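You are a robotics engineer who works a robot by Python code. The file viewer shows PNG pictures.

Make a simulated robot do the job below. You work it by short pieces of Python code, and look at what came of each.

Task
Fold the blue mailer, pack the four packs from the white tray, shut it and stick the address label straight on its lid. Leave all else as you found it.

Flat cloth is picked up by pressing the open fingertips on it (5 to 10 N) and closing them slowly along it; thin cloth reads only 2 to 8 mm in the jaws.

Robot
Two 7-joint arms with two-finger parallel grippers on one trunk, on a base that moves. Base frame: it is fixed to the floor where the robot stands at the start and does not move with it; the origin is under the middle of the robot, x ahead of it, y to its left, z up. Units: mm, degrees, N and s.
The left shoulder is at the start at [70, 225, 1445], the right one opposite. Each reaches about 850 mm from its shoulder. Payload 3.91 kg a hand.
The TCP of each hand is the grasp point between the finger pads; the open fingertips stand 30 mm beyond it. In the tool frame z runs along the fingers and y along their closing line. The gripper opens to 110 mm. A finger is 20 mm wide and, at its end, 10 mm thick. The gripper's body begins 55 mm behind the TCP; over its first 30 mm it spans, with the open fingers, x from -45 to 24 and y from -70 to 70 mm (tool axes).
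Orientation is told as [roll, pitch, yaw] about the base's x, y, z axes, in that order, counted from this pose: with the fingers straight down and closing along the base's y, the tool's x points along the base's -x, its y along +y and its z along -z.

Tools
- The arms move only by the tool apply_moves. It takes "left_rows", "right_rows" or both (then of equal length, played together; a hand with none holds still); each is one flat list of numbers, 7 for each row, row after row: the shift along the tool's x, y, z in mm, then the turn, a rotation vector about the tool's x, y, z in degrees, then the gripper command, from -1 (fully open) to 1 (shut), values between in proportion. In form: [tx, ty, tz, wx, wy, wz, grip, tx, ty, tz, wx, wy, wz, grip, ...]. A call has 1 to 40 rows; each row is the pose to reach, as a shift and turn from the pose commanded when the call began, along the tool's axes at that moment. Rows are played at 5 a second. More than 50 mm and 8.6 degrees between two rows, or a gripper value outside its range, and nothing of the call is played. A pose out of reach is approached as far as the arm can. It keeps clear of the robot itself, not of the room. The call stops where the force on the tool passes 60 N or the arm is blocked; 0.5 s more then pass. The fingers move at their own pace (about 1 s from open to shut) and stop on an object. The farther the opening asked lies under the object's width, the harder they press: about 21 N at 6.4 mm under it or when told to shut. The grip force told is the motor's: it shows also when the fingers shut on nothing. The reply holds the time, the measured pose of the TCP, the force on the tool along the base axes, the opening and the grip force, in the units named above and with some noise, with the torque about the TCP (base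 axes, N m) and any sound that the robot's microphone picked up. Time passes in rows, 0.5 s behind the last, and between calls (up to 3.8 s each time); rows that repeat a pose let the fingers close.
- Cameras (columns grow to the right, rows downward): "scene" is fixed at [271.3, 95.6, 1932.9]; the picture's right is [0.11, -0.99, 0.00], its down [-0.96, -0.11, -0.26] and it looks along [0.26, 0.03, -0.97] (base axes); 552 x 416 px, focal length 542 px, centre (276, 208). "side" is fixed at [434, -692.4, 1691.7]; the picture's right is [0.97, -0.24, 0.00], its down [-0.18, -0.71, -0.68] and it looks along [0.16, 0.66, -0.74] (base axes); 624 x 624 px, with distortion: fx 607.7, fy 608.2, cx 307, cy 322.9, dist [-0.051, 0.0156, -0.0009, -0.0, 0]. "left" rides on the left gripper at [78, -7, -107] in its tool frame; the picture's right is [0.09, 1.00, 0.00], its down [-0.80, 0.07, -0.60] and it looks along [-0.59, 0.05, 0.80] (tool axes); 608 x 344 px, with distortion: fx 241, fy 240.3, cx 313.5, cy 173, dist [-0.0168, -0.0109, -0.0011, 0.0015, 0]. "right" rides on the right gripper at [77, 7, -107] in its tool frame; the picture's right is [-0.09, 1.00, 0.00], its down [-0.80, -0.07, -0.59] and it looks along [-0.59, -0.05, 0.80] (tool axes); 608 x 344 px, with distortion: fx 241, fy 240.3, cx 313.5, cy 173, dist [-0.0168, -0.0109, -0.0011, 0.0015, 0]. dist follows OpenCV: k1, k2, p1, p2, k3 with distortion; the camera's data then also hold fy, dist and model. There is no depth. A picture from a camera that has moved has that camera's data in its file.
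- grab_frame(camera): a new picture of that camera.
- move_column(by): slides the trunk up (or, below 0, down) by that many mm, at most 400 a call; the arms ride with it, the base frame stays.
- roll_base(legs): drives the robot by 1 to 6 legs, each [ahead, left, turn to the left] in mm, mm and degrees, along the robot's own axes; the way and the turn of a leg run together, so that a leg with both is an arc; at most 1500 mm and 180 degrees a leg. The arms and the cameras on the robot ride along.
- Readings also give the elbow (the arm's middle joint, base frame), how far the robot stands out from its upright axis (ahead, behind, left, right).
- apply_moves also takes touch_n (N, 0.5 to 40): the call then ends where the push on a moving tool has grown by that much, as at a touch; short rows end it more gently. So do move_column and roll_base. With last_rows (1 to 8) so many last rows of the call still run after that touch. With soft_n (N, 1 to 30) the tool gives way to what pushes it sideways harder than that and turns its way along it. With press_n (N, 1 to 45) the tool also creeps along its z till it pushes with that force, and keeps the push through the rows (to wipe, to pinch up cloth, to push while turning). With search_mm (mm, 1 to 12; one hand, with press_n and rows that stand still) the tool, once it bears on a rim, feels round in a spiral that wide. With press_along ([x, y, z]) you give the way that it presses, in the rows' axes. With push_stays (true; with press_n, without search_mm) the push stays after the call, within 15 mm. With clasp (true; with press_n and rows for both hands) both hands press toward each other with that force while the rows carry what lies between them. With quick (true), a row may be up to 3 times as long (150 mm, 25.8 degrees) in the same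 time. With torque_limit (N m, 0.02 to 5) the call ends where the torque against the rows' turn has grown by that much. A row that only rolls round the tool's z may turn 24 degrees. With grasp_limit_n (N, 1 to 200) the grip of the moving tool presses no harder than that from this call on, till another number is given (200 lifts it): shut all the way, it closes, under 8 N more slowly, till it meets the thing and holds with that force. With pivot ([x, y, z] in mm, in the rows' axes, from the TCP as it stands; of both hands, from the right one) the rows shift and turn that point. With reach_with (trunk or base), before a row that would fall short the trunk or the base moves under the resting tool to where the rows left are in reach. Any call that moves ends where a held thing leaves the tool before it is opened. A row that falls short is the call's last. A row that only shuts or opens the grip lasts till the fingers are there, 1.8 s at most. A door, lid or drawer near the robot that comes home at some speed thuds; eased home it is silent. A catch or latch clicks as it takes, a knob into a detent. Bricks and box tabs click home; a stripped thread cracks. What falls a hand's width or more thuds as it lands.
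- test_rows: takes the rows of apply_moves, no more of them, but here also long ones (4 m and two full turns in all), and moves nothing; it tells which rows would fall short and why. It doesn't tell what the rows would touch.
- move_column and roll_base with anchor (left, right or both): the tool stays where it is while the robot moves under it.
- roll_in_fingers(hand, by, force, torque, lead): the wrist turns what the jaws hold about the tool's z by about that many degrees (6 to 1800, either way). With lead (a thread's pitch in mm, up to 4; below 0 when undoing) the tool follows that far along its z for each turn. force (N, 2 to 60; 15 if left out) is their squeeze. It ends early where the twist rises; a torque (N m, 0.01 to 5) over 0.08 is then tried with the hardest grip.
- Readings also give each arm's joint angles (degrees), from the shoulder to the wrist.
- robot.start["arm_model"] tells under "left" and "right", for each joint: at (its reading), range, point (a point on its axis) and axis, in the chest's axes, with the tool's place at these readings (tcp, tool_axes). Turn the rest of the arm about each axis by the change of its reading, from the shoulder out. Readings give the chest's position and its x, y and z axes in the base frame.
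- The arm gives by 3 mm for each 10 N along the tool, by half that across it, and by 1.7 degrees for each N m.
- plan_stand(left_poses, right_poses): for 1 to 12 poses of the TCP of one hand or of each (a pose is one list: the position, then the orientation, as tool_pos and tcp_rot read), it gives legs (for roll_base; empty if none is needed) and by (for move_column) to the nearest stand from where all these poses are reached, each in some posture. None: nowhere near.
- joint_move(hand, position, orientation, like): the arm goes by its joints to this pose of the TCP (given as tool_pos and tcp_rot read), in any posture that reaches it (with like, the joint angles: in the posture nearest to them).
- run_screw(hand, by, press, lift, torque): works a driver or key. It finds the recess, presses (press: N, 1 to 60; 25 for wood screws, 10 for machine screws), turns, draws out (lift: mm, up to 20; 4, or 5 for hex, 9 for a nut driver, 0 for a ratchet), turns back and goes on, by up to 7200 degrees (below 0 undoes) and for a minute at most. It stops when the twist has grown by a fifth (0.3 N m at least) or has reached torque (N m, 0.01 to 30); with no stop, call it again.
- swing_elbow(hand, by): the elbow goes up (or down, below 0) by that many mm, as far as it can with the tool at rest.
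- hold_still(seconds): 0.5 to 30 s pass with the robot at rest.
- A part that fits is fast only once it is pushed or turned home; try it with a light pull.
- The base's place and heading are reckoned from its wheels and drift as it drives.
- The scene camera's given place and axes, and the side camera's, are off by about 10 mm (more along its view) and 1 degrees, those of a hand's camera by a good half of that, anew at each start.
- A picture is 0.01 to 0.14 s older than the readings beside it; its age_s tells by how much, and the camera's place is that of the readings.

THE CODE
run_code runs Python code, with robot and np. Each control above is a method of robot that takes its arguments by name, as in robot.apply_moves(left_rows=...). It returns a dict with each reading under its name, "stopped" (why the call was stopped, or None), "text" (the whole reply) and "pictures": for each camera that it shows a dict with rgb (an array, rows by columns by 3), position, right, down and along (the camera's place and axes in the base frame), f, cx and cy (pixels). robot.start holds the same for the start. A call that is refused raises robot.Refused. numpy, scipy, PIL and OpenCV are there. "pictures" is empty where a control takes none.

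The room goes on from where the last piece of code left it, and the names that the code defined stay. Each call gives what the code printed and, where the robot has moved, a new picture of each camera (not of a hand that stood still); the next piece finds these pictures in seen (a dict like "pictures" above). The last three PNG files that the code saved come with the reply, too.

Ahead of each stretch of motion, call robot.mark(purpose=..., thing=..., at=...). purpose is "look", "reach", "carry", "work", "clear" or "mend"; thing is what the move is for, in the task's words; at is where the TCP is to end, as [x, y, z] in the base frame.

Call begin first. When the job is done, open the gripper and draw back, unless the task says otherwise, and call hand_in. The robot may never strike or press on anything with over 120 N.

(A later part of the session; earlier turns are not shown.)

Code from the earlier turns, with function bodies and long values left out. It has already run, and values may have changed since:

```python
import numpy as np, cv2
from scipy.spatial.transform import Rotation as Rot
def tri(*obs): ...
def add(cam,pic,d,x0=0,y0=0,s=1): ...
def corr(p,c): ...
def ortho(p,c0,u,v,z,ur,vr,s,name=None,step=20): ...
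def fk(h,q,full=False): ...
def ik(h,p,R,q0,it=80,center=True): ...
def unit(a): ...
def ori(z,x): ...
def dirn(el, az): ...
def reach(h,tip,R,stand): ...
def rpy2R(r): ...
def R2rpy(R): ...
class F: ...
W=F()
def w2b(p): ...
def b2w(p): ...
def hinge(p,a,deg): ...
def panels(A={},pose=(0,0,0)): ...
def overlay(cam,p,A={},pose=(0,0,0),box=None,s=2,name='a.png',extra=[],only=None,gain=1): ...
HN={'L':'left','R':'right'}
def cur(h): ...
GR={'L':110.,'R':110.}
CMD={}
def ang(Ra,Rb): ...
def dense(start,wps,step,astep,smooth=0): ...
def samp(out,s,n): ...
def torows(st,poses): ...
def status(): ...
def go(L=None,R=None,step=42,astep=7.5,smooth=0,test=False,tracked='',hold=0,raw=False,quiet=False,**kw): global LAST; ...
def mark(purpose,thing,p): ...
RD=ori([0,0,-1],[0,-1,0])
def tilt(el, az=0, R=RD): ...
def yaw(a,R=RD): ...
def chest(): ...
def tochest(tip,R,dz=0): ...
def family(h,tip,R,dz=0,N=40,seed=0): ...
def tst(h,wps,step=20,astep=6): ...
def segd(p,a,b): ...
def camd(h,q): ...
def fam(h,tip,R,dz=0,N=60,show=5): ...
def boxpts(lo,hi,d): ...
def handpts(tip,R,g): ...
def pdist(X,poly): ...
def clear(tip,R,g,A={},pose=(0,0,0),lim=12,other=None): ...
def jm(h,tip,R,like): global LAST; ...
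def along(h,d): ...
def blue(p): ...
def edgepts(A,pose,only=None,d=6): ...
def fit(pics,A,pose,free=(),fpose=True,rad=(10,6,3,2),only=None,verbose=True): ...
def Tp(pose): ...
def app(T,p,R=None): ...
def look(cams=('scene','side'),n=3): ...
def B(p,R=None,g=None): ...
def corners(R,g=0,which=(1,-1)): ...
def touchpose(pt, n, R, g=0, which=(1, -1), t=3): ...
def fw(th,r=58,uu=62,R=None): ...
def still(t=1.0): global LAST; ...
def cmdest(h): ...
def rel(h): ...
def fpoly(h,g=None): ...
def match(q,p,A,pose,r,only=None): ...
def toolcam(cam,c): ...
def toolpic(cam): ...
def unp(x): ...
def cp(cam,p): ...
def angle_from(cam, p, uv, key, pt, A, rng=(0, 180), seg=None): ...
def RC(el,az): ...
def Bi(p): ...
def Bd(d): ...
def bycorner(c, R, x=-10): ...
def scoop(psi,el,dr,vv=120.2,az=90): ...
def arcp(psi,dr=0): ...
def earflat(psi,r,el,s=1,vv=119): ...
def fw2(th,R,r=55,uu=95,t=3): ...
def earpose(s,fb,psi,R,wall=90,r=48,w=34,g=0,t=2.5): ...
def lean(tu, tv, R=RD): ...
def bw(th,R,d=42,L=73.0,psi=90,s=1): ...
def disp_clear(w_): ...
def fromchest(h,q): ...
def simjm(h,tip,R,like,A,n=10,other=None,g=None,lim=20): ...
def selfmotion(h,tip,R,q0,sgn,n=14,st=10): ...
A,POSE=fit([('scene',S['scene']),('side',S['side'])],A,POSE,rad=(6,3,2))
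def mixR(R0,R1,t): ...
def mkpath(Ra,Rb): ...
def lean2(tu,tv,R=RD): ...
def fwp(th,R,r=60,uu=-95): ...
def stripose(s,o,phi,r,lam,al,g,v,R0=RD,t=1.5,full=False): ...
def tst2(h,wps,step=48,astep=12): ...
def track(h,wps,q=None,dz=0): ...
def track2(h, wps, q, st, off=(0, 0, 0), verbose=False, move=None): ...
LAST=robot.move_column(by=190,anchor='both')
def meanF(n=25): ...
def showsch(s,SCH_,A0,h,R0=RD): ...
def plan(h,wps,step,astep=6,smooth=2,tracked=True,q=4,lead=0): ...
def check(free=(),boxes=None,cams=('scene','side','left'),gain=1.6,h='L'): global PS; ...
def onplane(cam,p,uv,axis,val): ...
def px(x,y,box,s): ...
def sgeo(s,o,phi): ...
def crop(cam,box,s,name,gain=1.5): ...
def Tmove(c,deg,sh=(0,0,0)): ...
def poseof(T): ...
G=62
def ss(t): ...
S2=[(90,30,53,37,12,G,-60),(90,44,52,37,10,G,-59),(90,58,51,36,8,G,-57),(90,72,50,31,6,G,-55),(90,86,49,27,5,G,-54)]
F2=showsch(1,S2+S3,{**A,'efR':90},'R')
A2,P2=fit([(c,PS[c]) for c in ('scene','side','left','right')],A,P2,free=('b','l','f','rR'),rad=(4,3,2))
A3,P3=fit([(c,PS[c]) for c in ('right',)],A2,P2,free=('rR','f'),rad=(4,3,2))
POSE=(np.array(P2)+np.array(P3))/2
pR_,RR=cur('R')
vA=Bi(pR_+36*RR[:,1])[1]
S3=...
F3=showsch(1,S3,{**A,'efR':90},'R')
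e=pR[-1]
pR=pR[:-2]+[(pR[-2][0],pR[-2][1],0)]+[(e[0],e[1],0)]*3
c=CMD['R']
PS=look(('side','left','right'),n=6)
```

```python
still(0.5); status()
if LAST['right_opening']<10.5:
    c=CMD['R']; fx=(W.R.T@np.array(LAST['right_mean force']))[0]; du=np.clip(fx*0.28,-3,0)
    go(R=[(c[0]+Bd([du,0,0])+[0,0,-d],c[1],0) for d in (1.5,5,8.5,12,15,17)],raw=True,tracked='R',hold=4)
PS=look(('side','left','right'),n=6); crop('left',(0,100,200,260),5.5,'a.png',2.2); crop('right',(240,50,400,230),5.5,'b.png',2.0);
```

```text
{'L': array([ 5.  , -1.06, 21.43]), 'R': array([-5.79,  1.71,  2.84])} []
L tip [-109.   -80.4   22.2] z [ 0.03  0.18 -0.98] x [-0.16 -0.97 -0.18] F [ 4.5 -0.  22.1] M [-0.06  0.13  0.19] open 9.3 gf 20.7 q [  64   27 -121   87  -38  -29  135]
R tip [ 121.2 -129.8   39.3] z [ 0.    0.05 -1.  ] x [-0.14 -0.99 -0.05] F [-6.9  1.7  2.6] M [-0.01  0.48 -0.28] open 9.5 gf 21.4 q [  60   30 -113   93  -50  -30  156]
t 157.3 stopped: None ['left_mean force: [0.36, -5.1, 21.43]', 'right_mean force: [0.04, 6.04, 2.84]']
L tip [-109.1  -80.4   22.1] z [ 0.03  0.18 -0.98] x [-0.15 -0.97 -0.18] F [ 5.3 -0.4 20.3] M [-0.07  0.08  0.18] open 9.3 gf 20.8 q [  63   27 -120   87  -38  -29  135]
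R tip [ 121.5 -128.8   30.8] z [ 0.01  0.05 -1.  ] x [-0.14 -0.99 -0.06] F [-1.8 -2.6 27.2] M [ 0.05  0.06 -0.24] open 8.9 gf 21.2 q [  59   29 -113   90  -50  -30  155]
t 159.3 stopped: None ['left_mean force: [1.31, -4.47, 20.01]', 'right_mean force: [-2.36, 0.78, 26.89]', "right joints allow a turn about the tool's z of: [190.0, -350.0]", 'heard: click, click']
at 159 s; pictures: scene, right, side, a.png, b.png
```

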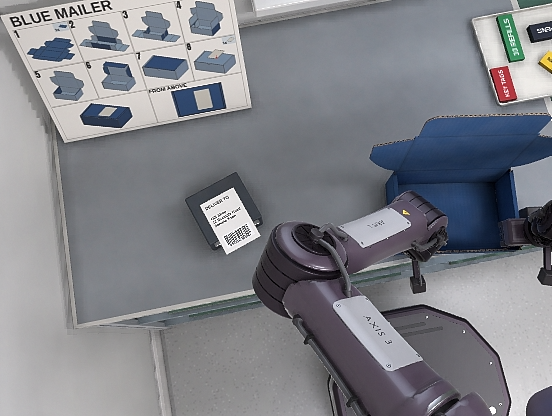

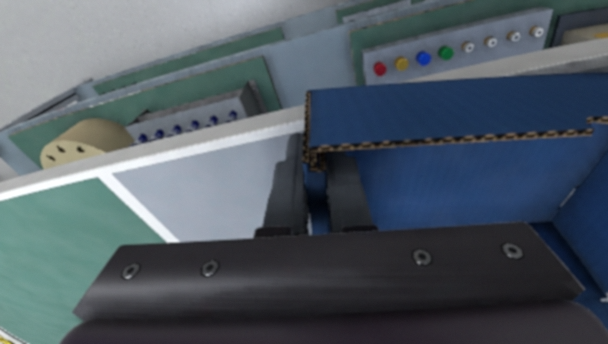

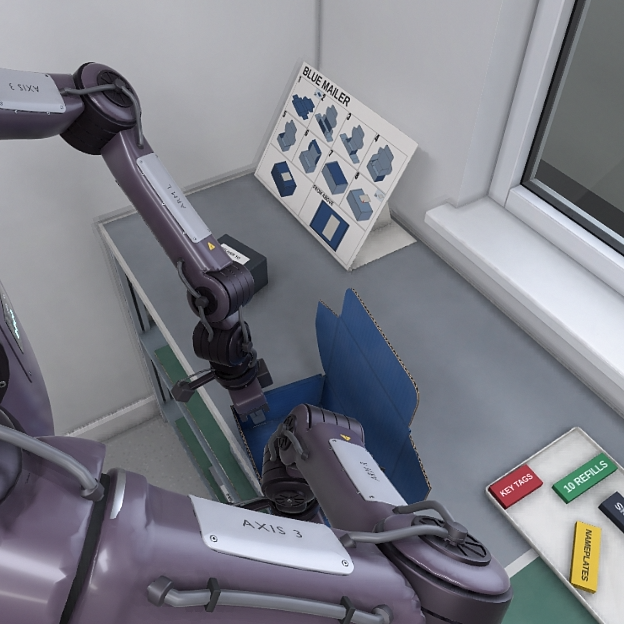

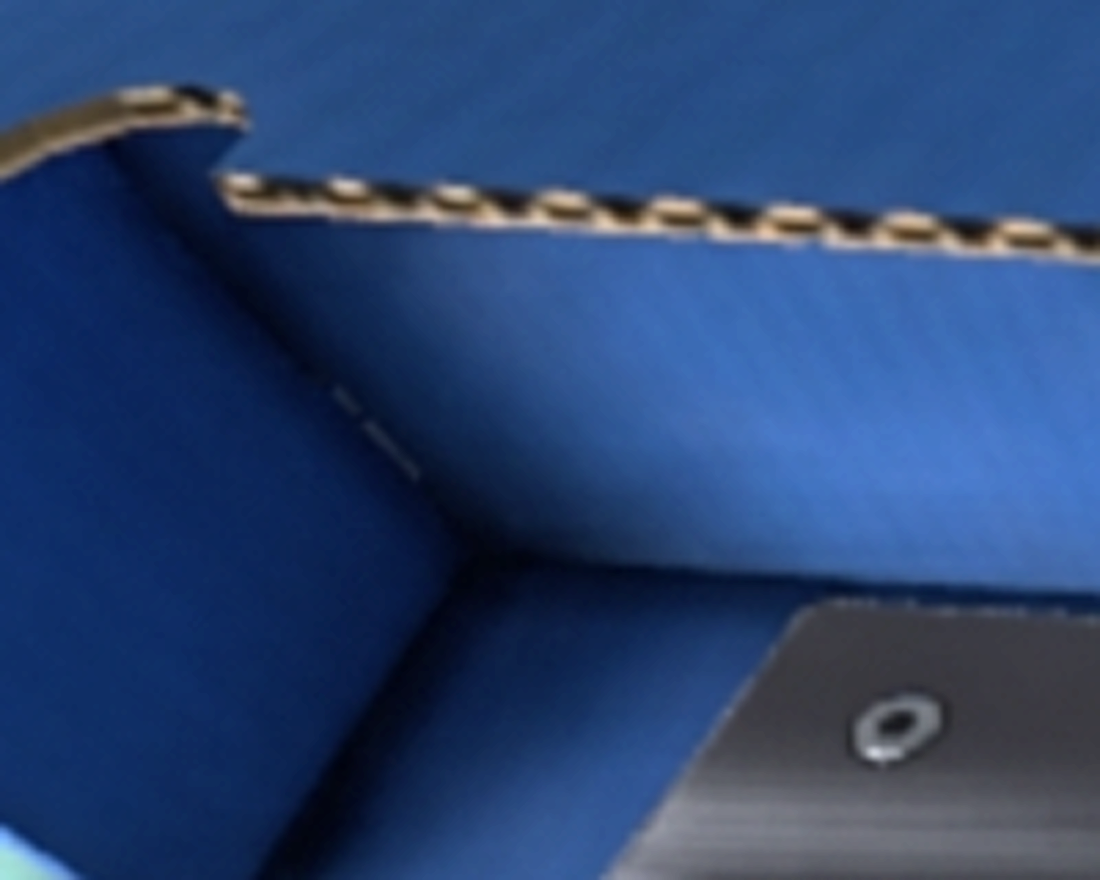

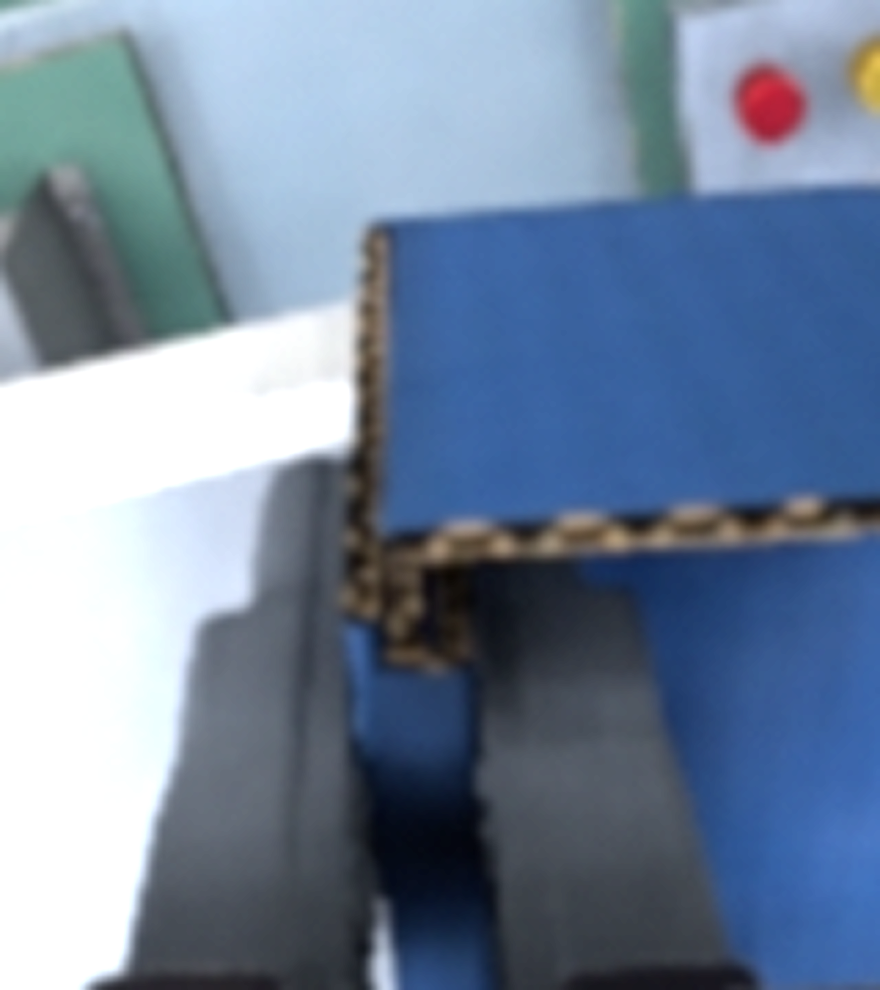

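```python
A.update(oR=90,rR=90,iR=90,efR=90,ebR=90)
PS=look(('scene','side'),n=6)
A2,P2=fit([(c,PS[c]) for c in ('scene','side')],A,POSE,free=('b','l','f'),rad=(4,3,2))
ortho(cp('side',PS['side']),W.o,W.R[:,0],W.R[:,1],W.o[2]+18,(160,480),(130,420),3.2,'a.png')
ortho(cp('scene',PS['scene']),W.o,W.R[:,0],W.R[:,1],W.o[2]+18,(160,400),(130,420),3.2,'b.png')
crop('side',(470,415,624,610),5.5,'c.png',1.0)
print(b2w([*LAST['robot x, y, heading'][:2],800]),b2w(LAST['chest position']))
```

```text
pose [ 14.1  -51.04  -8.52] {'b': 89.7, 'l': -5.3, 'f': 82.4} n [396, 332] med 0.65
[   3.69 -473.19   -2.33] [   5.98 -476.45  632.77]
at 159 s; pictures: a.png, b.png, c.png
```

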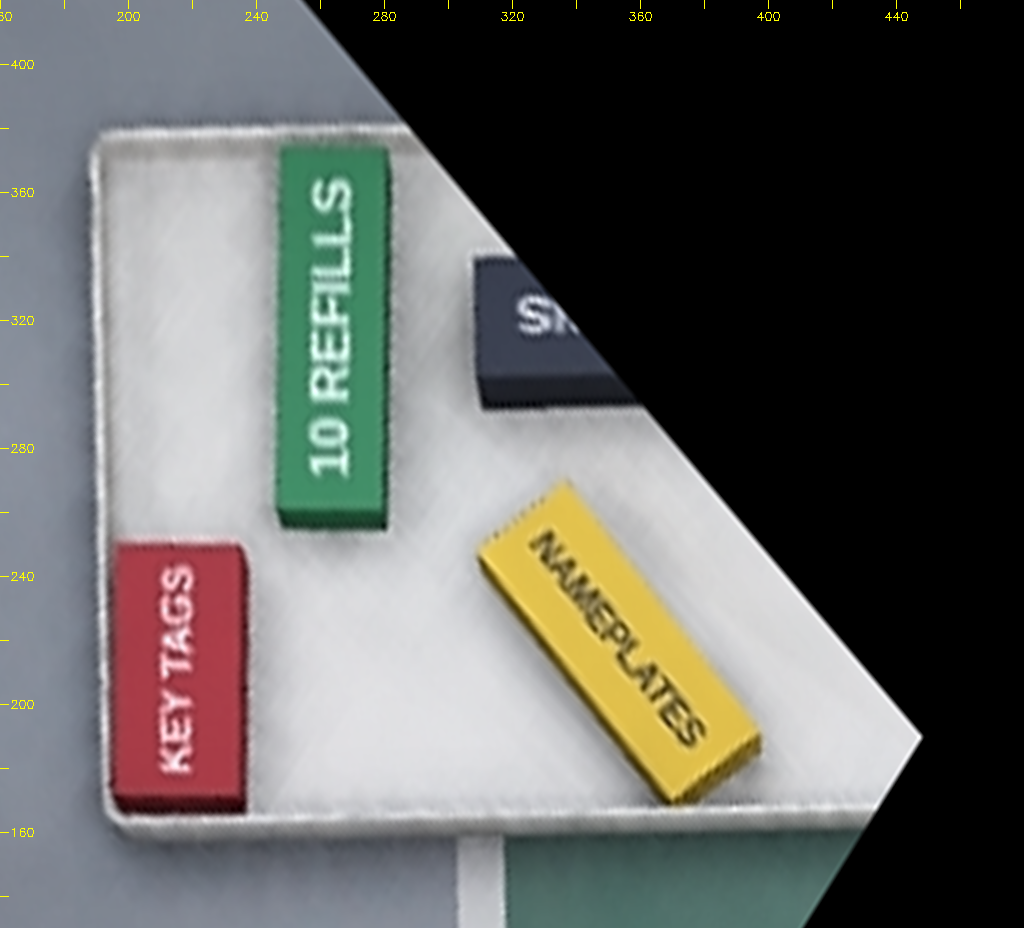

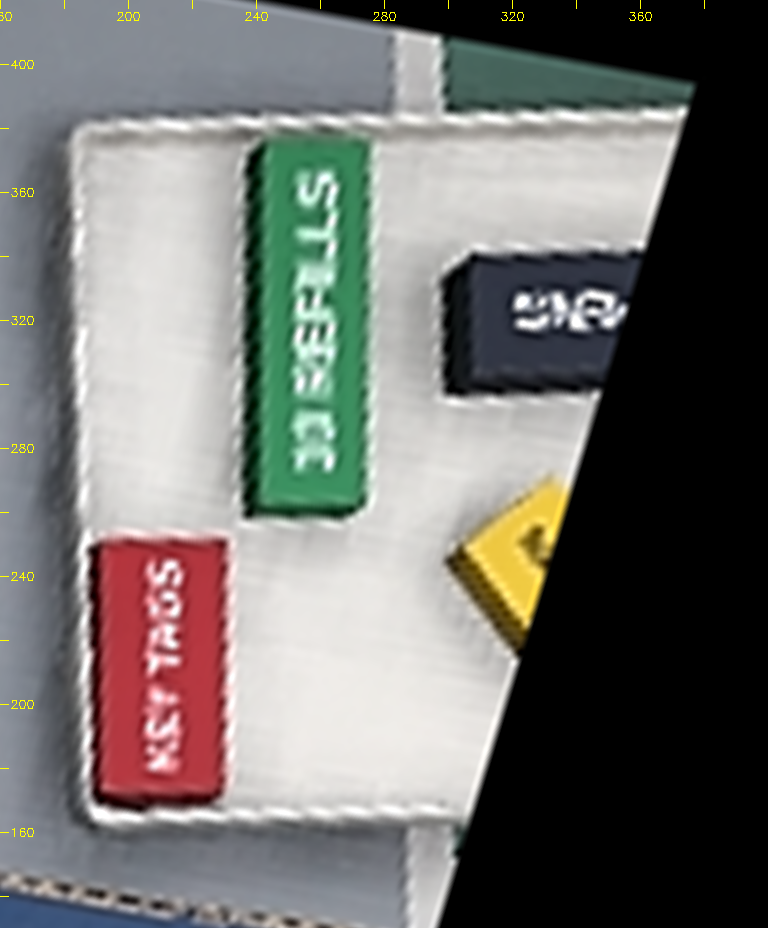

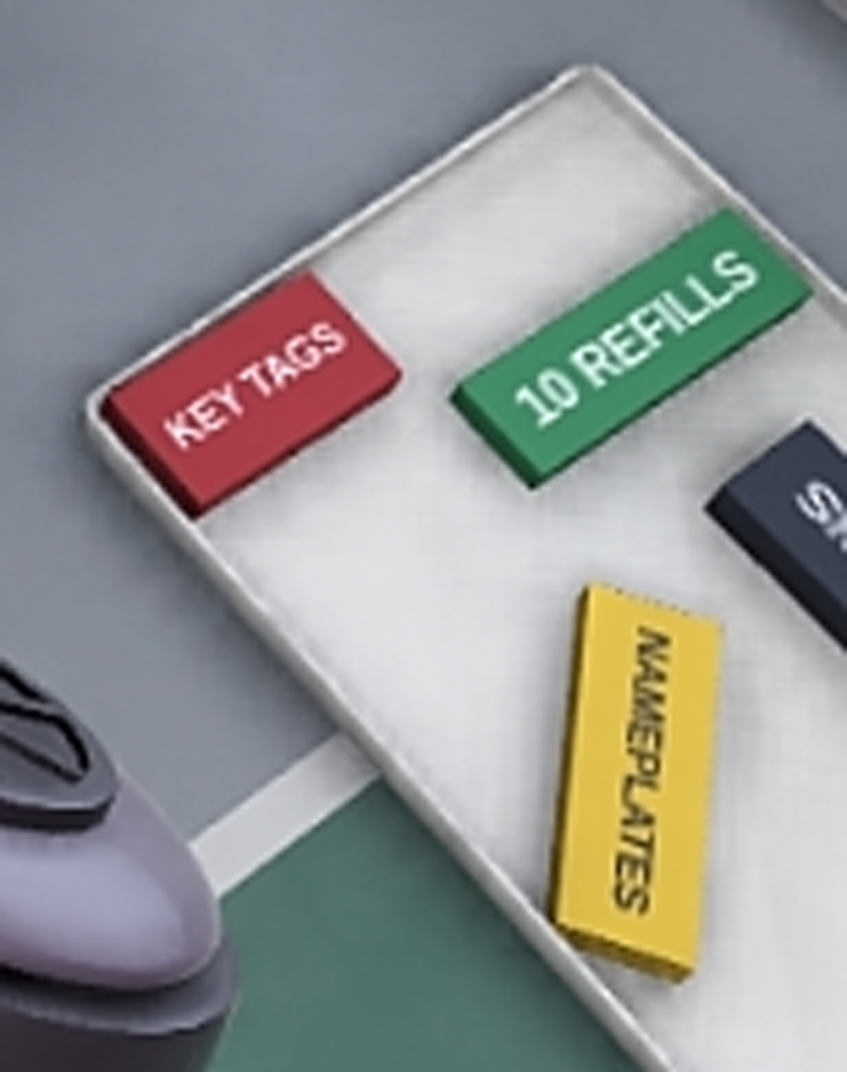

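```python
cB=b2w([*LAST['robot x, y, heading'][:2],800]); cB[2]=0
def hyp(tip,R,du,dv,turn,dz):
    Q=Rot.from_euler('z',-turn,degrees=True).as_matrix(); return cB+Q@(np.array(tip,float)-cB-[du,dv,0])-[0,0,dz],Q@R
def trackh(h,wps,q,st,stand,verbose=False):
    f=lambda w_:(*hyp(w_[0],w_[1],*stand),w_[2]); q=np.array(q,float); worst=0; lim=np.array(robot.start['arm_model'][HN[h]]['range']); marg=99
    s0=(st[0],st[1],0)
    for t in np.linspace(0,1,16)[1:]:
        p,R=hyp(st[0],st[1],*(np.array(stand)*t)); q,e,a=ik(HN[h],*tochest(p,R),q,it=15,center=False); worst=max(worst,e,a)
    if verbose: print('anchored',np.round(q).astype(int),round(worst,1))
    st=f(st)
    for w_ in wps:
        w2=f(w_); d=dense(st,[w2],25,6)
        for p,R,g in samp(*d,max(1,int(np.ceil(d[1][-1])))):
            q,e,a=ik(HN[h],*tochest(p,R),q,it=12,center=False); worst=max(worst,e,a); marg=min(marg,np.minimum(q-lim[:,0],lim[:,1]-q).min())
        st=w2
        if verbose: print(np.round(w_[0]),np.round(q).astype(int),round(e,1),round(a,1),round(camd(h,q)))
    return round(worst,1),round(marg,1),q
pre=(np.array([290,90,130.]),lean(0,12),60)
q0=track('R',[((125,-128,100),cur('R')[1],26),((230,-90,125),lean(0,8),60),pre])
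drop=lambda u,ya=0:((u,10,5),lean(0,10,yaw(ya)),40); via=((270,0,110),lean(0,10),40); over=((-20,-10,110),lean(0,10),40)
seq=[((213,210,12),RD,60),via,over,drop(-100),over,via,((262,305,3),lean(0,8),60),via,over,drop(-50),over,via,((353,220,3),yaw(38),60),via,over,drop(0),over,via,((375,320,3),yaw(90),60),via,over,drop(40)]
for stand in ((100,30,40,-200),(120,40,35,-220),(150,40,30,-250),(60,40,45,-230),(120,40,45,-200)):
    print(stand,trackh('R',seq,q0,pre,stand))
```

```text
[120. -56. 100.] [  66   34 -109  102  -60  -29  162] 0.0 0.0 186
[219.  -5. 125.] [  72   54 -113  108  -51  -27  138] 0.0 0.0 184
[255. 182. 130.] [  76   42 -111   72  -48   -7  121] 0.0 0.0 175
(100, 30, 40, -200) (np.float64(52.7), np.float64(2.0), array([ 51.12,  55.64, -72.06, 114.02, -82.  , -35.36, 170.  ]))
(120, 40, 35, -220) (np.float64(58.7), np.float64(2.0), array([ 63.49,  45.15, -81.68, 110.97, -82.  , -31.64, 170.  ]))
(150, 40, 30, -250) (np.float64(58.7), np.float64(2.0), array([ 73.98,  33.01, -87.33, 104.69, -82.  , -25.4 , 170.  ]))
(60, 40, 45, -230) (np.float64(66.9), np.float64(2.0), array([ 63.68,  73.51, -86.57, 128.77, -78.8 , -28.97, 170.  ]))
(120, 40, 45, -200) (np.float64(65.0), np.float64(2.0), array([ 48.18,  58.06, -69.87, 116.63, -82.  , -36.25, 170.  ]))
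at 159 s; pictures: none, as the robot has not moved
```

```python
print(robot.start['arm_model']['right']['range'])
trackh('R',seq,q0,pre,(120,40,35,-220),verbose=True)
```

```text
[[-66.0, 170.0], [-23.0, 147.0], [-147.0, 147.0], [2.0, 144.0], [-84.0, 84.0], [-115.0, 115.0], [-172.0, 172.0]]
anchored [ 90 101 -89 128 -82 -10 151] 16.7
[213 210  12] [ 80  65 -96  78 -74  -1 138] 0.0 0.0 169
[270   0 110] [ 82 104 -87 142 -82 -12 165] 15.2 3.0 175
[-20 -10 110] [ 92  33 -95 114 -82 -11 170] 40.3 35.8 174
[-100   10    5] [ 64  18 -76  81 -82 -36 170] 44.8 13.6 188
[-20 -10 110] [ 91  33 -93 114 -82 -12 170] 46.2 36.1 175
[270   0 110] [ 94 105 -97 142 -82 -13 165] 23.0 5.3 175
[262 305   3] [  82   61 -103   59  -64    2  125] 0.0 0.0 169
[270   0 110] [ 85 104 -89 142 -82 -12 165] 16.2 3.4 175
[-20 -10 110] [ 92  33 -95 114 -82 -11 170] 40.2 35.8 174
[-50  10   5] [ 65  28 -79  94 -82 -33 170] 40.7 17.0 187
[-20 -10 110] [ 91  33 -93 114 -82 -12 170] 46.4 36.1 175
[270   0 110] [ 94 105 -97 142 -82 -13 165] 23.0 5.3 175
[353 220   3] [  83   79 -105   75  -69    4   84] 0.0 0.0 176
[270   0 110] [ 85 104 -89 142 -82 -12 165] 16.4 3.5 175
[-20 -10 110] [ 92  33 -95 114 -82 -11 170] 40.2 35.8 174
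[ 0 10  5] [ 65  37 -81 104 -82 -32 170] 33.6 18.2 187
[-20 -10 110] [ 91  33 -94 114 -82 -12 170] 45.6 36.0 175
[270   0 110] [ 94 105 -97 142 -82 -13 165] 23.0 5.3 175
[375 320   3] [  79   51 -114   21  -70   27   12] 0.0 0.0 185
[270   0 110] [ 77 105 -83 142 -82 -12 165] 15.3 2.7 175
[-20 -10 110] [ 92  33 -95 114 -82 -11 170] 40.3 35.8 174
[40 10  5] [ 63  45 -82 111 -82 -32 170] 26.2 17.6 187
at 159 s; pictures: none, as the robot has not moved
```

```python
POSEnow=np.array([13.5,-55.5,-7.8])
def packseq(PB):
    Tb=Tp(PB); b=lambda p,R:(*app(Tb,p,R),40)
    via=((265,20,110),lean(0,10,yaw(10)),40); over=b((60,-25,110),lean(0,12)); drop=lambda u:b((u,5,5),lean(0,10))
    return [((213,210,12),RD,60),via,over,drop(-75),over,via,((262,300,3),lean(0,10),60),via,over,drop(-25),over,via,((353,220,3),yaw(38),60),via,over,drop(25),over,via,((375,320,3),lean(0,8,yaw(90)),60),via,over,drop(75)]
for stand,PB in (((80,40,15,-280),(-42,25,15)),((100,40,15,-330),(-30,25,15)),((100,40,19,-280),(-45,20,19)),((60,40,19,-250),(-60,20,19))):
    print(stand,trackh('R',packseq(PB),q0,pre,stand))
trackh('R',packseq((-42,25,15)),q0,pre,(80,40,15,-280),verbose=True)
```

```text
(80, 40, 15, -280) (np.float64(10.2), np.float64(2.0), array([  92.78,   25.59, -104.49,   99.17,  -73.69,   -9.01,  163.48]))
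(100, 40, 15, -330) (np.float64(6.9), np.float64(2.0), array([ 100.3 ,   24.42, -104.26,  100.76,  -76.14,   -2.16,  166.4 ]))
(100, 40, 19, -280) (np.float64(15.4), np.float64(2.0), array([  93.73,   27.03, -105.73,   99.85,  -72.69,   -8.45,  162.66]))
(60, 40, 19, -250) (np.float64(21.4), np.float64(2.0), array([  93.36,   30.21, -111.22,  101.98,  -67.12,  -10.4 ,  161.09]))
anchored [ 123   70 -115  115  -82    2  149] 10.2
[213 210  12] [ 100   33 -121   64  -70   18  137] 0.0 0.0 153
[265  20 110] [ 126   71 -120  130  -82    2  152] 6.4 1.4 165
[ 22.  16. 110.] [105  26 -98 110 -82   0 170] 4.6 4.3 165
[-116.   10.    5.] [ 88  -2 -99  76 -79  -9 168] 0.0 0.0 173
[ 22.  16. 110.] [105  26 -98 110 -82   0 170] 5.1 4.3 165
[265  20 110] [ 126   71 -120  130  -82    2  152] 6.1 1.3 165
[262 300   3] [  96   30 -127   47  -59   21  129] 0.0 0.0 153
[265  20 110] [ 128   71 -122  130  -82    2  152] 3.4 0.7 164
[ 22.  16. 110.] [105  26 -98 110 -82   0 170] 4.5 4.3 165
[-67.  23.   5.] [  89    8 -100   85  -78   -9  168] 0.0 0.0 173
[ 22.  16. 110.] [105  26 -98 110 -82   0 170] 5.1 4.3 165
[265  20 110] [ 126   71 -120  130  -82    2  152] 6.1 1.3 165
[353 220   3] [ 104   44 -132   62  -65   24   86] 0.0 0.0 170
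[265  20 110] [ 127   71 -122  130  -82    2  152] 3.5 0.7 164
[ 22.  16. 110.] [105  26 -98 110 -82   0 170] 4.5 4.3 165
[-19.  36.   5.] [  91   17 -102   93  -76   -9  167] 0.0 0.0 173
[ 22.  16. 110.] [105  26 -98 110 -82   0 170] 5.1 4.3 165
[265  20 110] [ 126   71 -120  130  -82    2  152] 6.1 1.3 165
[375 320   3] [  94   29 -144   29  -51   42   34] 0.0 0.0 184
[265  20 110] [ 126   71 -120  130  -82    2  152] 6.5 1.4 165
[ 22.  16. 110.] [105  26 -98 110 -82   0 170] 4.6 4.3 165
[29. 49.  5.] [  93   26 -104   99  -74   -9  163] 0.0 0.0 173
at 159 s; pictures: none, as the robot has not moved
```

```python
def tsth(h,wps,stand,first=[]):
    st=(*cur(h),GR[h]); rows=list(first)+[(*hyp(w_[0],w_[1],*stand),w_[2]) for w_ in wps]
    t=robot.test_rows(**{HN[h]+'_rows':torows(st,rows)})['text']; return t[:230]
first=[((125,-128,100),cur('R')[1],26),((230,-90,125),lean(0,8),60),pre]; first=[(np.array(a,float),b,c) for a,b,c in first]
def packseq(PB,tu=0,ya=0,nl=15):
    Tb=Tp(PB); b=lambda p,R:(*app(Tb,p,R),40)
    via=((265,30,100),lean(tu/2,12,yaw(PB[2]+ya)),40); over=b((70,-15,105),lean(tu,12,yaw(ya))); drop=lambda u:b((u,5,5),lean(tu,10,yaw(ya)))
    return [[pre,((213,210,12),lean(0,5),60),via,over,drop(-75),over,via,((262,300,3),lean(0,18),60)],[pre,((353,220,3),yaw(38),60),via,over,drop(25),over,via,((375,320,3),lean(0,nl,yaw(90)),60)]]
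for stand,PB,kw in (((80,40,15,-190),(-42,25,15),{}),((80,40,15,-190),(-42,25,15),dict(tu=8)),((80,40,15,-240),(-42,25,15),dict(tu=8,nl=10)),((40,40,15,-190),(-42,25,15),dict(nl=18)),((40,40,19,-190),(-60,25,19),dict(nl=15)),((0,40,19,-190),(-80,25,19),dict(nl=18))):
    print(stand,PB,kw)
    for s_ in packseq(PB,**kw): print('    ',tsth('R',s_,stand,first))
```

```text
(80, 40, 15, -190) (-42, 25, 15) {}
     right hand would fall short: row 8 (row 8: the arm would meet the other arm; short by 7.0 mm and 0.0 degrees; another posture of the arm reaches the last pose; with reach_with the robot looks for a place from which the rows are in
     every row is in reach
(80, 40, 15, -190) (-42, 25, 15) {'tu': 8}
     every row is in reach
     every row is in reach
(80, 40, 15, -240) (-42, 25, 15) {'tu': 8, 'nl': 10}
     every row is in reach
     every row is in reach
(40, 40, 15, -190) (-42, 25, 15) {'nl': 18}
     every row is in reach
     every row is in reach
(40, 40, 19, -190) (-60, 25, 19) {'nl': 15}
     every row is in reach
     every row is in reach
(0, 40, 19, -190) (-80, 25, 19) {'nl': 18}
     every row is in reach
     every row is in reach
at 159 s; pictures: scene, side
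```

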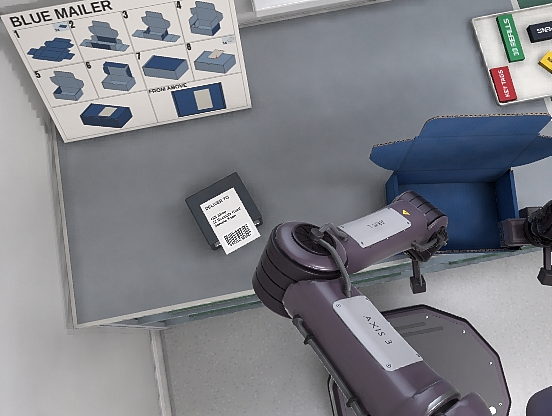

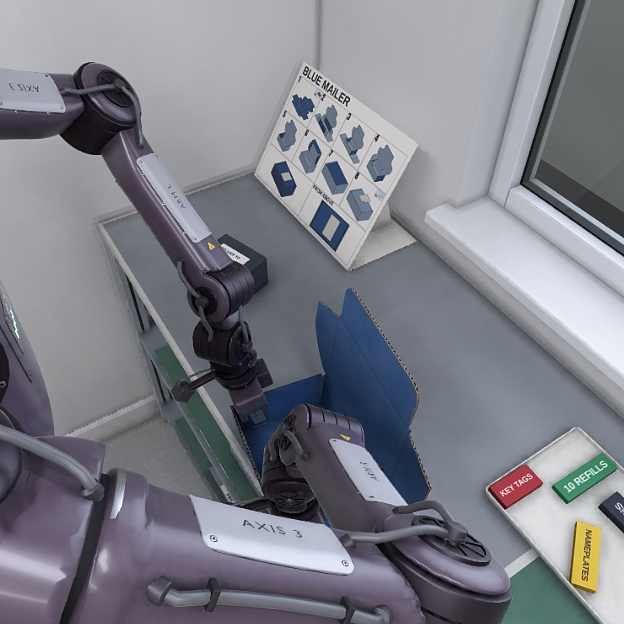

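```python
EX=np.array([1.,0,0])
def lidf(beta,b=87):
    H=np.array([0,77+77*np.cos(np.radians(b)),77*np.sin(np.radians(b))]); c,s_=np.cos(np.radians(beta)),np.sin(np.radians(beta))
    return H,np.array([0,-c,s_]),np.array([0,-s_,-c])
def tuckpose(beta,th,g,u=55,r=36,gam=40,back=0,b=87,PB=None):
    H,es,en=lidf(beta,b); et=np.cos(np.radians(th))*es+np.sin(np.radians(th))*en; cg,sg=np.cos(np.radians(gam)),np.sin(np.radians(gam))
    z=-(cg*et+sg*EX); R=ori(z,cg*EX-sg*et); return (*app(Tp(POSE if PB is None else PB),H+149.5*es+r*et+u*EX-back*z,R),g)
def flappose(s,beta,psi,g,s0=92,d=42,ln=45,back=0,b=87,PB=None):
    H,es,en=lidf(beta,b); ef=s*np.cos(np.radians(psi))*EX+np.sin(np.radians(psi))*en; c,s_=np.cos(np.radians(ln)),np.sin(np.radians(ln))
    z=-(c*es+s_*ef); R=ori(z,c*ef-s_*es); return (*app(Tp(POSE if PB is None else PB),H+s*110*EX+s0*es+d*ef-back*z,R),g)
PB=(-42,25,15); stand=(80,40,15,-220)
def famh(h,w_,stand,show=4): 
    p,R=hyp(w_[0],w_[1],*stand); return fam(h,p,R,show=show,N=40)
for th in (0,100): famh('R',tuckpose(92 if th==0 else 82,th,0,PB=PB),stand)
for h,s in (('R',1),('L',-1)):
    for be,psi in ((90,0),(85,100),(50,100)): famh(h,flappose(s,be,psi,0,PB=PB),stand)
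```

```text
R [ 55.87  89.42 482.28] z [-0.64 -0.03 -0.77] x [ 0.77 -0.02 -0.64] 0
      [ 88  34 -70  73 -82  24  46] elbow [ 325. -375.   -0.] j5 [ 551. -222.   85.] 181
      [ 88  34 -70  73 -82  24  46] elbow [ 325. -375.   -0.] j5 [ 551. -222.   85.] 181
      [ 88  34 -70  73 -82  24  46] elbow [ 325. -375.   -0.] j5 [ 551. -222.   85.] 181
      [ 99  37 -90  78 -68  36  53] elbow [ 314. -387.   43.] j5 [ 538. -214.   83.] 179
R [ 55.87  27.9  433.81] z [-0.64  0.73  0.24] x [0.77 0.61 0.2 ] 0
      [-15  -6   7 116 -49   5 -96] elbow [   6. -198. -293.] j5 [ 286. -242. -263.] 176
      [-11  32 -21 118  -4  13 -76] elbow [  33. -379. -255.] j5 [ 282. -237. -254.] 178
      [ 14  54 -58 117  29  10 -60] elbow [ 120. -458. -180.] j5 [ 281. -236. -259.] 177
      [ 44  58 -95 116  49   5 -51] elbow [ 185. -468. -127.] j5 [ 284. -238. -265.] 173
R [152.87  82.95 388.89] z [-0.71  0.   -0.71] x [ 0.71  0.   -0.71] 0
      [ 69  45 -58  73 -82  22  27] elbow [ 277. -425.  -70.] j5 [ 545. -338.  -21.] 182
      [ 69  45 -58  73 -82  22  27] elbow [ 277. -425.  -69.] j5 [ 545. -338.  -21.] 182
      [ 69  45 -58  73 -82  22  27] elbow [ 277. -425.  -69.] j5 [ 545. -338.  -21.] 182
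      [-60 138  32  87  -8  50  72] elbow [ 272. -417.  102.] j5 [ 503. -327.  -41.] 163
R [103.58  33.73 384.94] z [ 0.12  0.76 -0.64] x [-0.12 -0.63 -0.77] 0
      [  17    8  -22  121  -82 -102  112] elbow [ 171. -257. -278.] j5 [ 361. -145.  -96.] 130
      [ 23  27 -38 126 -37 -95  90] elbow [ 184. -351. -244.] j5 [ 334. -147. -111.] 121
      [ 32  37 -57 127   6 -93  66] elbow [ 207. -392. -204.] j5 [ 315. -137. -134.] 101
      [ 51  39 -83 125  51 -96  40] elbow [ 257. -396. -153.] j5 [ 305. -114. -155.] 74
R [103.58  -7.87 340.78] z [ 0.12  0.99 -0.09] x [-0.12 -0.08 -0.99] 0
      [-34  -7 -31 120  31   3 -13] elbow [ -84. -180. -257.] j5 [ 177.  -64. -261.] 168
      [-23   8 -42 119  49  -2  -5] elbow [ -38. -250. -281.] j5 [ 177.  -62. -267.] 163
      [ -4  22 -62 116  72 -13   4] elbow [  53. -319. -284.] j5 [ 177.  -62. -281.] 153
      [  6  26 -73 115  82 -18   7] elbow [  99. -337. -276.] j5 [ 178.  -63. -288.] 148
L [-151.13   82.95  388.89] z [ 0.71  0.   -0.71] x [-0.71  0.   -0.71] 0
      [ 70  45 -60  72 -82  23  26] elbow [280. 425. -66.] j5 [549. 339. -21.] 182
      [ 70  45 -60  72 -82  23  26] elbow [280. 425. -65.] j5 [549. 339. -21.] 182
      [ 70  45 -60  72 -82  23  26] elbow [280. 425. -65.] j5 [549. 339. -21.] 182
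      [-61 139  33  86  -7  51  71] elbow [274. 417. 100.] j5 [506. 329. -42.] 162
L [-101.83   33.73  384.94] z [-0.12  0.76 -0.64] x [ 0.12 -0.63 -0.77] 0
      [  17    8  -22  122  -82 -101  112] elbow [ 173.  263. -278.] j5 [361. 151. -95.] 131
      [ 22  28 -38 126 -37 -94  89] elbow [ 183.  354. -245.] j5 [ 335.  153. -111.] 121
      [ 31  37 -57 127   7 -92  64] elbow [ 204.  395. -206.] j5 [ 315.  141. -135.] 99
      [ 49  39 -82 125  53 -95  37] elbow [ 254.  398. -157.] j5 [ 305.  117. -157.] 72
L [-101.83   -7.87  340.78] z [-0.12  0.99 -0.09] x [ 0.12 -0.08 -0.99] 0
      [-33  -6 -30 121  30   2 -13] elbow [ -84.  186. -258.] j5 [ 178.   71. -262.] 167
      [-23   9 -42 119  49  -3  -4] elbow [ -37.  258. -281.] j5 [ 177.   69. -268.] 162
      [ -5  23 -61 117  71 -13   4] elbow [  50.  325. -283.] j5 [ 178.   70. -281.] 153
      [  7  27 -74 115  82 -19   8] elbow [ 104.  346. -273.] j5 [ 179.   71. -289.] 147
at 159 s; pictures: none, as the robot has not moved
```

```python
def trackp(h,wps,stand,q,verbose=True):
    f=lambda w_:(*hyp(w_[0],w_[1],*stand),w_[2]); q=np.array(q,float); st=f(wps[0]); q,e,a=ik(HN[h],*tochest(st[0],st[1]),q,it=80,center=False); worst=max(e,a)
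    for w_ in wps:
        w2=f(w_); d=dense(st,[w2],25,6)
        for p,R,g in samp(*d,max(1,int(np.ceil(d[1][-1])))):
            q,e,a=ik(HN[h],*tochest(p,R),q,it=12,center=False); worst=max(worst,e,a)
        st=w2
        if verbose: print(np.round(w_[0]),np.round(q).astype(int),round(e,1),round(a,1),round(camd(h,q)))
    return worst,q
for stand in ((80,40,15,0),(80,40,15,-100)):
    print(stand,'T then F, right')
    wT=[tuckpose(92-th/10,th,0,PB=PB) for th in (0,33,66,100)]
    wF=lambda s:[flappose(s,be,psi,0,PB=PB) for be,psi in ((90,0),(88,33),(85,66),(80,100),(65,100),(50,100))]
    trackp('R',wT+wF(1),stand,[80,35,-100,80,-50,10,50])
    print('F left'); trackp('L',wF(-1),stand,[60,45,-90,80,-50,10,30])
```

```text
(80, 40, 15, 0) T then F, right
[-12. 124. 262.] [ 79  33 -98  70 -49  28  44] 0.0 0.0 182
[ -4.  95. 256.] [ 68  53 -99 103 -16  -5  24] 0.0 0.0 163
[  2.  73. 238.] [  49   51 -108  101   34   -7  -19] 0.0 0.0 160
[  4.  64. 214.] [  31   29 -105   61   72   20  -32] 0.0 0.0 180
[ 84. 143. 169.] [  72   37 -109   58  -33   42   35] 0.0 0.0 184
[ 84. 116. 168.] [ 57  56 -95  91 -15   4  58] 0.0 0.0 175
[ 72.  91. 165.] [ 44  54 -94 104   9 -34  68] 0.0 0.0 155
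[ 51.  75. 160.] [  39   31 -103   95   55  -65   60] 0.0 0.0 122
[ 56.  56. 143.] [  36   21 -118   79   82  -56   53] 4.5 1.4 126
[ 60.  42. 121.] [ 16  12 -98  55  82 -25  55] 15.1 3.5 155
F left
[-210.   64.  169.] [ 64  35 -91  51 -52  37  18] 0.0 0.0 187
[-197.   40.  168.] [ 40  54 -71  89 -27   2  48] 0.0 0.0 172
[-174.   26.  165.] [ 25  52 -71 104   3 -32  57] 0.0 0.0 150
[-148.   22.  160.] [ 22  29 -82  95  57 -55  41] 0.0 0.0 119
[-142.    3.  143.] [ 19  24 -91  82  74 -37  42] 0.0 0.0 138
[-139.  -11.  121.] [ 14  13 -92  57  82 -19  53] 2.7 0.6 159
(80, 40, 15, -100) T then F, right
[-12. 124. 262.] [ 88  37 -93  77 -57  30  49] 0.0 0.0 181
[ -4.  95. 256.] [ 78  58 -94 112 -29  -5  34] 0.0 0.0 164
[  2.  73. 238.] [  59   61 -105  118   24  -14  -17] 0.0 0.0 152
[  4.  64. 214.] [  42   44 -108   91   64   12  -44] 0.0 0.0 176
[ 84. 143. 169.] [  81   46 -103   73  -44   39   37] 0.0 0.0 184
[ 84. 116. 168.] [ 68  64 -93 104 -26   2  65] 0.0 0.0 175
[ 72.  91. 165.] [ 58  62 -94 119  -8 -40  82] 0.0 0.0 159
[ 51.  75. 160.] [  61   39 -112  114   34  -81   82] 0.0 0.0 126
[ 56.  56. 143.] [  85   14 -145  111   31  -95  126] 48.9 6.8 145
[ 60.  42. 121.] [  74    7 -145   99  -16 -108  170] 14.6 1.2 143
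F left
[-210.   64.  169.] [ 71  44 -85  67 -59  33  25] 0.0 0.0 186
[-197.   40.  168.] [ 51  63 -72 103 -34   0  59] 0.0 0.0 173
[-174.   26.  165.] [ 40  61 -74 119 -11 -40  74] 0.0 0.0 154
[-148.   22.  160.] [  53   37 -108  112   58  -78   56] 0.0 0.0 106
[-142.    3.  143.] [  87    8 -145  111   57  -96  109] 107.2 15.8 134
[-139.  -11.  121.] [  75    7 -145  100  -15 -108  170] 23.4 2.4 144
at 159 s; pictures: none, as the robot has not moved
```

```python
c=CMD['L']; r=CMD['R']; print(c[0],cur('L')[0],r[0],cur('R')[0])
P0=np.array([10.5,-59.0,-9.6]); PBt=np.array([-42,25,15.])
zR=-r[1][:,2]
pR=[(r[0]+[0,0,4],r[1],26),(r[0]+[0,0,8],r[1],26),(r[0]+[0,0,9]+3*zR,r[1],26),(r[0]+[0,0,9]+30*zR,r[1],26),(r[0]+[0,0,9]+62*zR,r[1],26)]
st=pR[-1]; d=dense(st,[((150,-122,122),None,34),((250,-80,132),lean(0,8,yaw(-12)),56),((330,-10,132),lean(0,12,yaw(-15)),62)],32,7,6); pR+=samp(*d,int(np.ceil(d[1][-1])))
nR=len(pR); pL=[]; poses=[]
for i in range(5): pL.append((c[0]+[0,0,min(5.5,2*(i+1))],c[1],0)); poses.append(POSEnow)
nm=9
for i in range(nm):
    Pi=P0+(PBt-P0)*ss((i+1)/nm); pL.append((*app(Tp(Pi)@np.linalg.inv(Tp(P0)),c[0]+[0,0,5.5],c[1]),0)); poses.append(Pi)
e=pL[-1]; zL=-e[1][:,2]
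pL+=[(e[0],e[1],26),(e[0]+[0,0,1],e[1],26),(e[0]+[0,0,4],e[1],26),(e[0]+30*zL,e[1],26),(e[0]+62*zL,e[1],26)]
d=dense(pL[-1],[(e[0]+85*zL+[-12,-6,0],None,26),((-205,-85,140),lean(-10,12,yaw(-5)),26)],32,7,6); pL+=samp(*d,int(np.ceil(d[1][-1])))
n=len(pL); poses+=[PBt]*(n-len(poses)); pR+=[pR[-1]]*(n-len(pR)); print(nR,n)
A.update(b=87,l=-2.5,f=85)
for a,b_,P_ in zip(pL,pR,poses): print(np.round(a[0]),np.round(b_[0]),{k:v for k,v in clear(*b_,A,P_,lim=20,other=a).items()},{k:v for k,v in clear(*a,A,P_,lim=12).items() if a[2]>0})
go(L=pL,R=pR,raw=True,tracked='LR',test=True);
```

```text
[-114.18  -82.6    14.5 ] [-109.13  -80.45   22.07] [ 120.13 -124.26   22.  ] [ 121.53 -128.75   30.81]
14 24
[-114.  -83.   16.] [ 120. -124.   26.] {'fp-f': 15.4, 'fp-efR': 16.0, 'fp-oR': 18.5, 'fp-rR': 11.5, 'fp-iR': 11.5, 'fm-f': 18.5, 'fm-efR': 9.9, 'fm-oR': 7.4, 'fm-rR': 7.5, 'fm-iR': 14.4, 'hands': 98.0} {}
[-114.  -83.   18.] [ 120. -124.   30.] {'fp-f': 15.8, 'fp-efR': 16.0, 'fp-oR': 18.5, 'fp-rR': 11.5, 'fp-iR': 11.5, 'fm-f': 18.8, 'fm-efR': 9.9, 'fm-oR': 7.4, 'fm-rR': 7.5, 'fm-iR': 14.4, 'hands': 98.0} {}
[-114.  -83.   20.] [ 120. -124.   34.] {'fp-f': 15.9, 'fp-efR': 16.0, 'fp-oR': 18.5, 'fp-rR': 11.5, 'fp-iR': 11.5, 'fm-f': 18.9, 'fm-efR': 9.9, 'fm-oR': 7.4, 'fm-rR': 7.5, 'fm-iR': 14.4, 'hands': 98.0} {}
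[-114.  -83.   20.] [ 120. -126.   61.] {'fp-f': 16.4, 'fp-efR': 16.0, 'fp-oR': 18.5, 'fp-rR': 11.5, 'fp-iR': 11.5, 'fm-f': 19.3, 'fm-efR': 9.9, 'fm-oR': 7.4, 'fm-rR': 7.5, 'fm-iR': 14.4, 'hands': 98.0} {}
[-114.  -83.   20.] [ 120. -129.   93.] {'fp-rR': 17.4, 'fp-iR': 17.4, 'fm-efR': 19.4, 'fm-oR': 15.2, 'fm-rR': 15.2, 'fm-iR': 19.6, 'hands': 98.0} {}
[-116.  -82.   20.] [ 140. -124.  112.] {'hands': 121.0} {}
[-119.  -79.   20.] [ 164. -116.  123.] {'hands': 149.0} {}
[-124.  -75.   20.] [ 190. -105.  126.] {'hands': 178.0} {}
[-130.  -69.   20.] [216. -94. 129.] {'hands': 207.0} {}
[-135.  -64.   20.] [243. -83. 131.] {'hands': 235.0} {}
[-139.  -58.   20.] [266. -66. 132.] {'hands': 259.0} {}
[-143.  -53.   20.] [287. -48. 132.] {'hands': 282.0} {}
[-145.  -50.   20.] [309. -29. 132.] {'hands': 304.0} {}
[-146.  -48.   20.] [330. -10. 132.] {'hands': 328.0} {}
[-146.  -48.   20.] [330. -10. 132.] {'hands': 328.0} {'fp-oL': 11.5, 'fp-rL': 11.5, 'fm-efL': 12.0, 'fm-rL': 7.5, 'fm-iL': 7.5}
[-146.  -48.   21.] [330. -10. 132.] {'hands': 327.0} {'fp-oL': 11.5, 'fp-rL': 11.5, 'fm-efL': 12.0, 'fm-rL': 7.5, 'fm-iL': 7.5}
[-146.  -48.   24.] [330. -10. 132.] {'hands': 327.0} {'fp-oL': 11.5, 'fp-rL': 11.5, 'fm-efL': 12.0, 'fm-rL': 7.5, 'fm-iL': 7.5}
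[-144.  -53.   50.] [330. -10. 132.] {'hands': 324.0} {'fp-oL': 11.5, 'fp-rL': 11.5, 'fm-efL': 12.0, 'fm-rL': 7.5, 'fm-iL': 7.5}
[-143.  -59.   81.] [330. -10. 132.] {'hands': 323.0} {'fp-oL': 11.5, 'fp-rL': 11.5, 'fm-rL': 7.5, 'fm-iL': 7.5}
[-155.  -68.  103.] [330. -10. 132.] {'hands': 335.0} {}
[-167.  -73.  113.] [330. -10. 132.] {'hands': 357.0} {}
[-179.  -77.  122.] [330. -10. 132.] {'hands': 375.0} {}
[-192.  -81.  131.] [330. -10. 132.] {'hands': 391.0} {}
[-205.  -85.  140.] [330. -10. 132.] {'hands': 408.0} {}
rows 24 every row is in reach
at 159 s; pictures: scene, side
```

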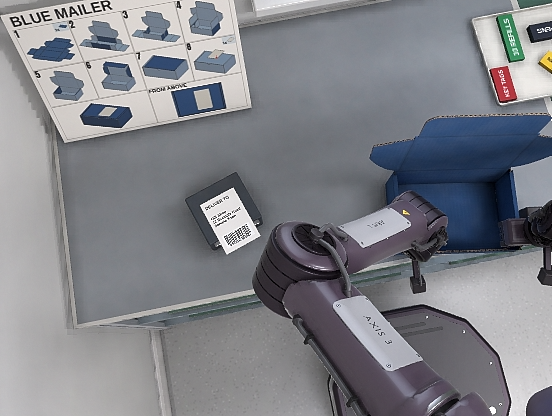

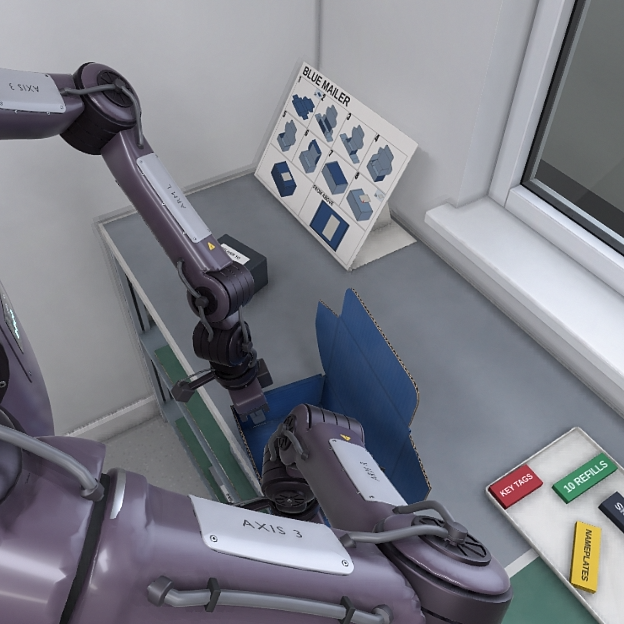

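```python
mark('clear','right side wall of the blue mailer',pR[4][0])
go(L=pL[:2],R=pR[:2],raw=True,tracked='LR',quiet=True); print(LAST['right_opening'])
if LAST['right_opening']>12:
    mark('carry','blue mailer (back onto the table, square to the robot)',pL[13][0])
    go(L=pL[3:14],R=pR[3:14],raw=True,tracked='LR')
    if LAST['stopped'] is None:
        mark('clear','left side wall of the blue mailer',pL[-1][0])
        go(L=pL[14:16],raw=True,tracked='L',quiet=True); print(LAST['left_opening'])
        if LAST['left_opening']>12: go(L=pL[17:],raw=True,tracked='L')
POSE=PBt.copy()
A2,P2=check(('b','l','f'),cams=('scene','side'),boxes={'scene':((290,60,552,280),4.4),'side':((190,230,470,520),3.8)},h='L')
```

```text
25.8
L tip [-142.8  -49.6   23.1] z [-0.04  0.17 -0.98] x [ 0.25 -0.95 -0.18] F [ 0.1 -3.2  8.6] M [-0.09 -0.08 -0.15] open 9.3 gf 21.2 q [  60   29 -113   82  -44  -30  153]
R tip [335.1 -12.  130.8] z [ 0.01  0.19 -0.98] x [-0.26 -0.95 -0.18] F [-0.1 -0.1  0.4] M [-0.02 -0.01  0.  ] open 62.0 gf 0.1 q [  73   62 -110   96  -47  -17  135]
t 164.0 stopped: None ["left joints allow a turn about the tool's z of: [350.0, -180.0]", "right joints allow a turn about the tool's z of: [40.0, -320.0]"]
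26.3
L tip [-205.7  -86.5  138.7] z [ 0.17  0.21 -0.96] x [-0.08 -0.97 -0.23] F [ 0.1  0.1 -0.3] M [-0.    0.02 -0.01] open 26.3 gf 0.0 q [  72   62 -114  114  -37  -24  123]
R tip [332.2 -11.4 131.7] z [ 0.01  0.19 -0.98] x [-0.26 -0.95 -0.18] F [ 0.5 -0.   0.6] M [-0.01 -0.01  0.02] open 62.0 gf 0.1 q [  73   62 -110   96  -47  -17  135]
t 168.7 stopped: None ["left joints allow a turn about the tool's z of: [300.0, -50.0]"]
pose [-39.01  21.18  14.4 ] {'b': 86.6, 'l': -2.4, 'f': 86.3} n [508, 494] med 0.71
at 169 s; pictures: scene, right, left, side, a.png, b.png
```

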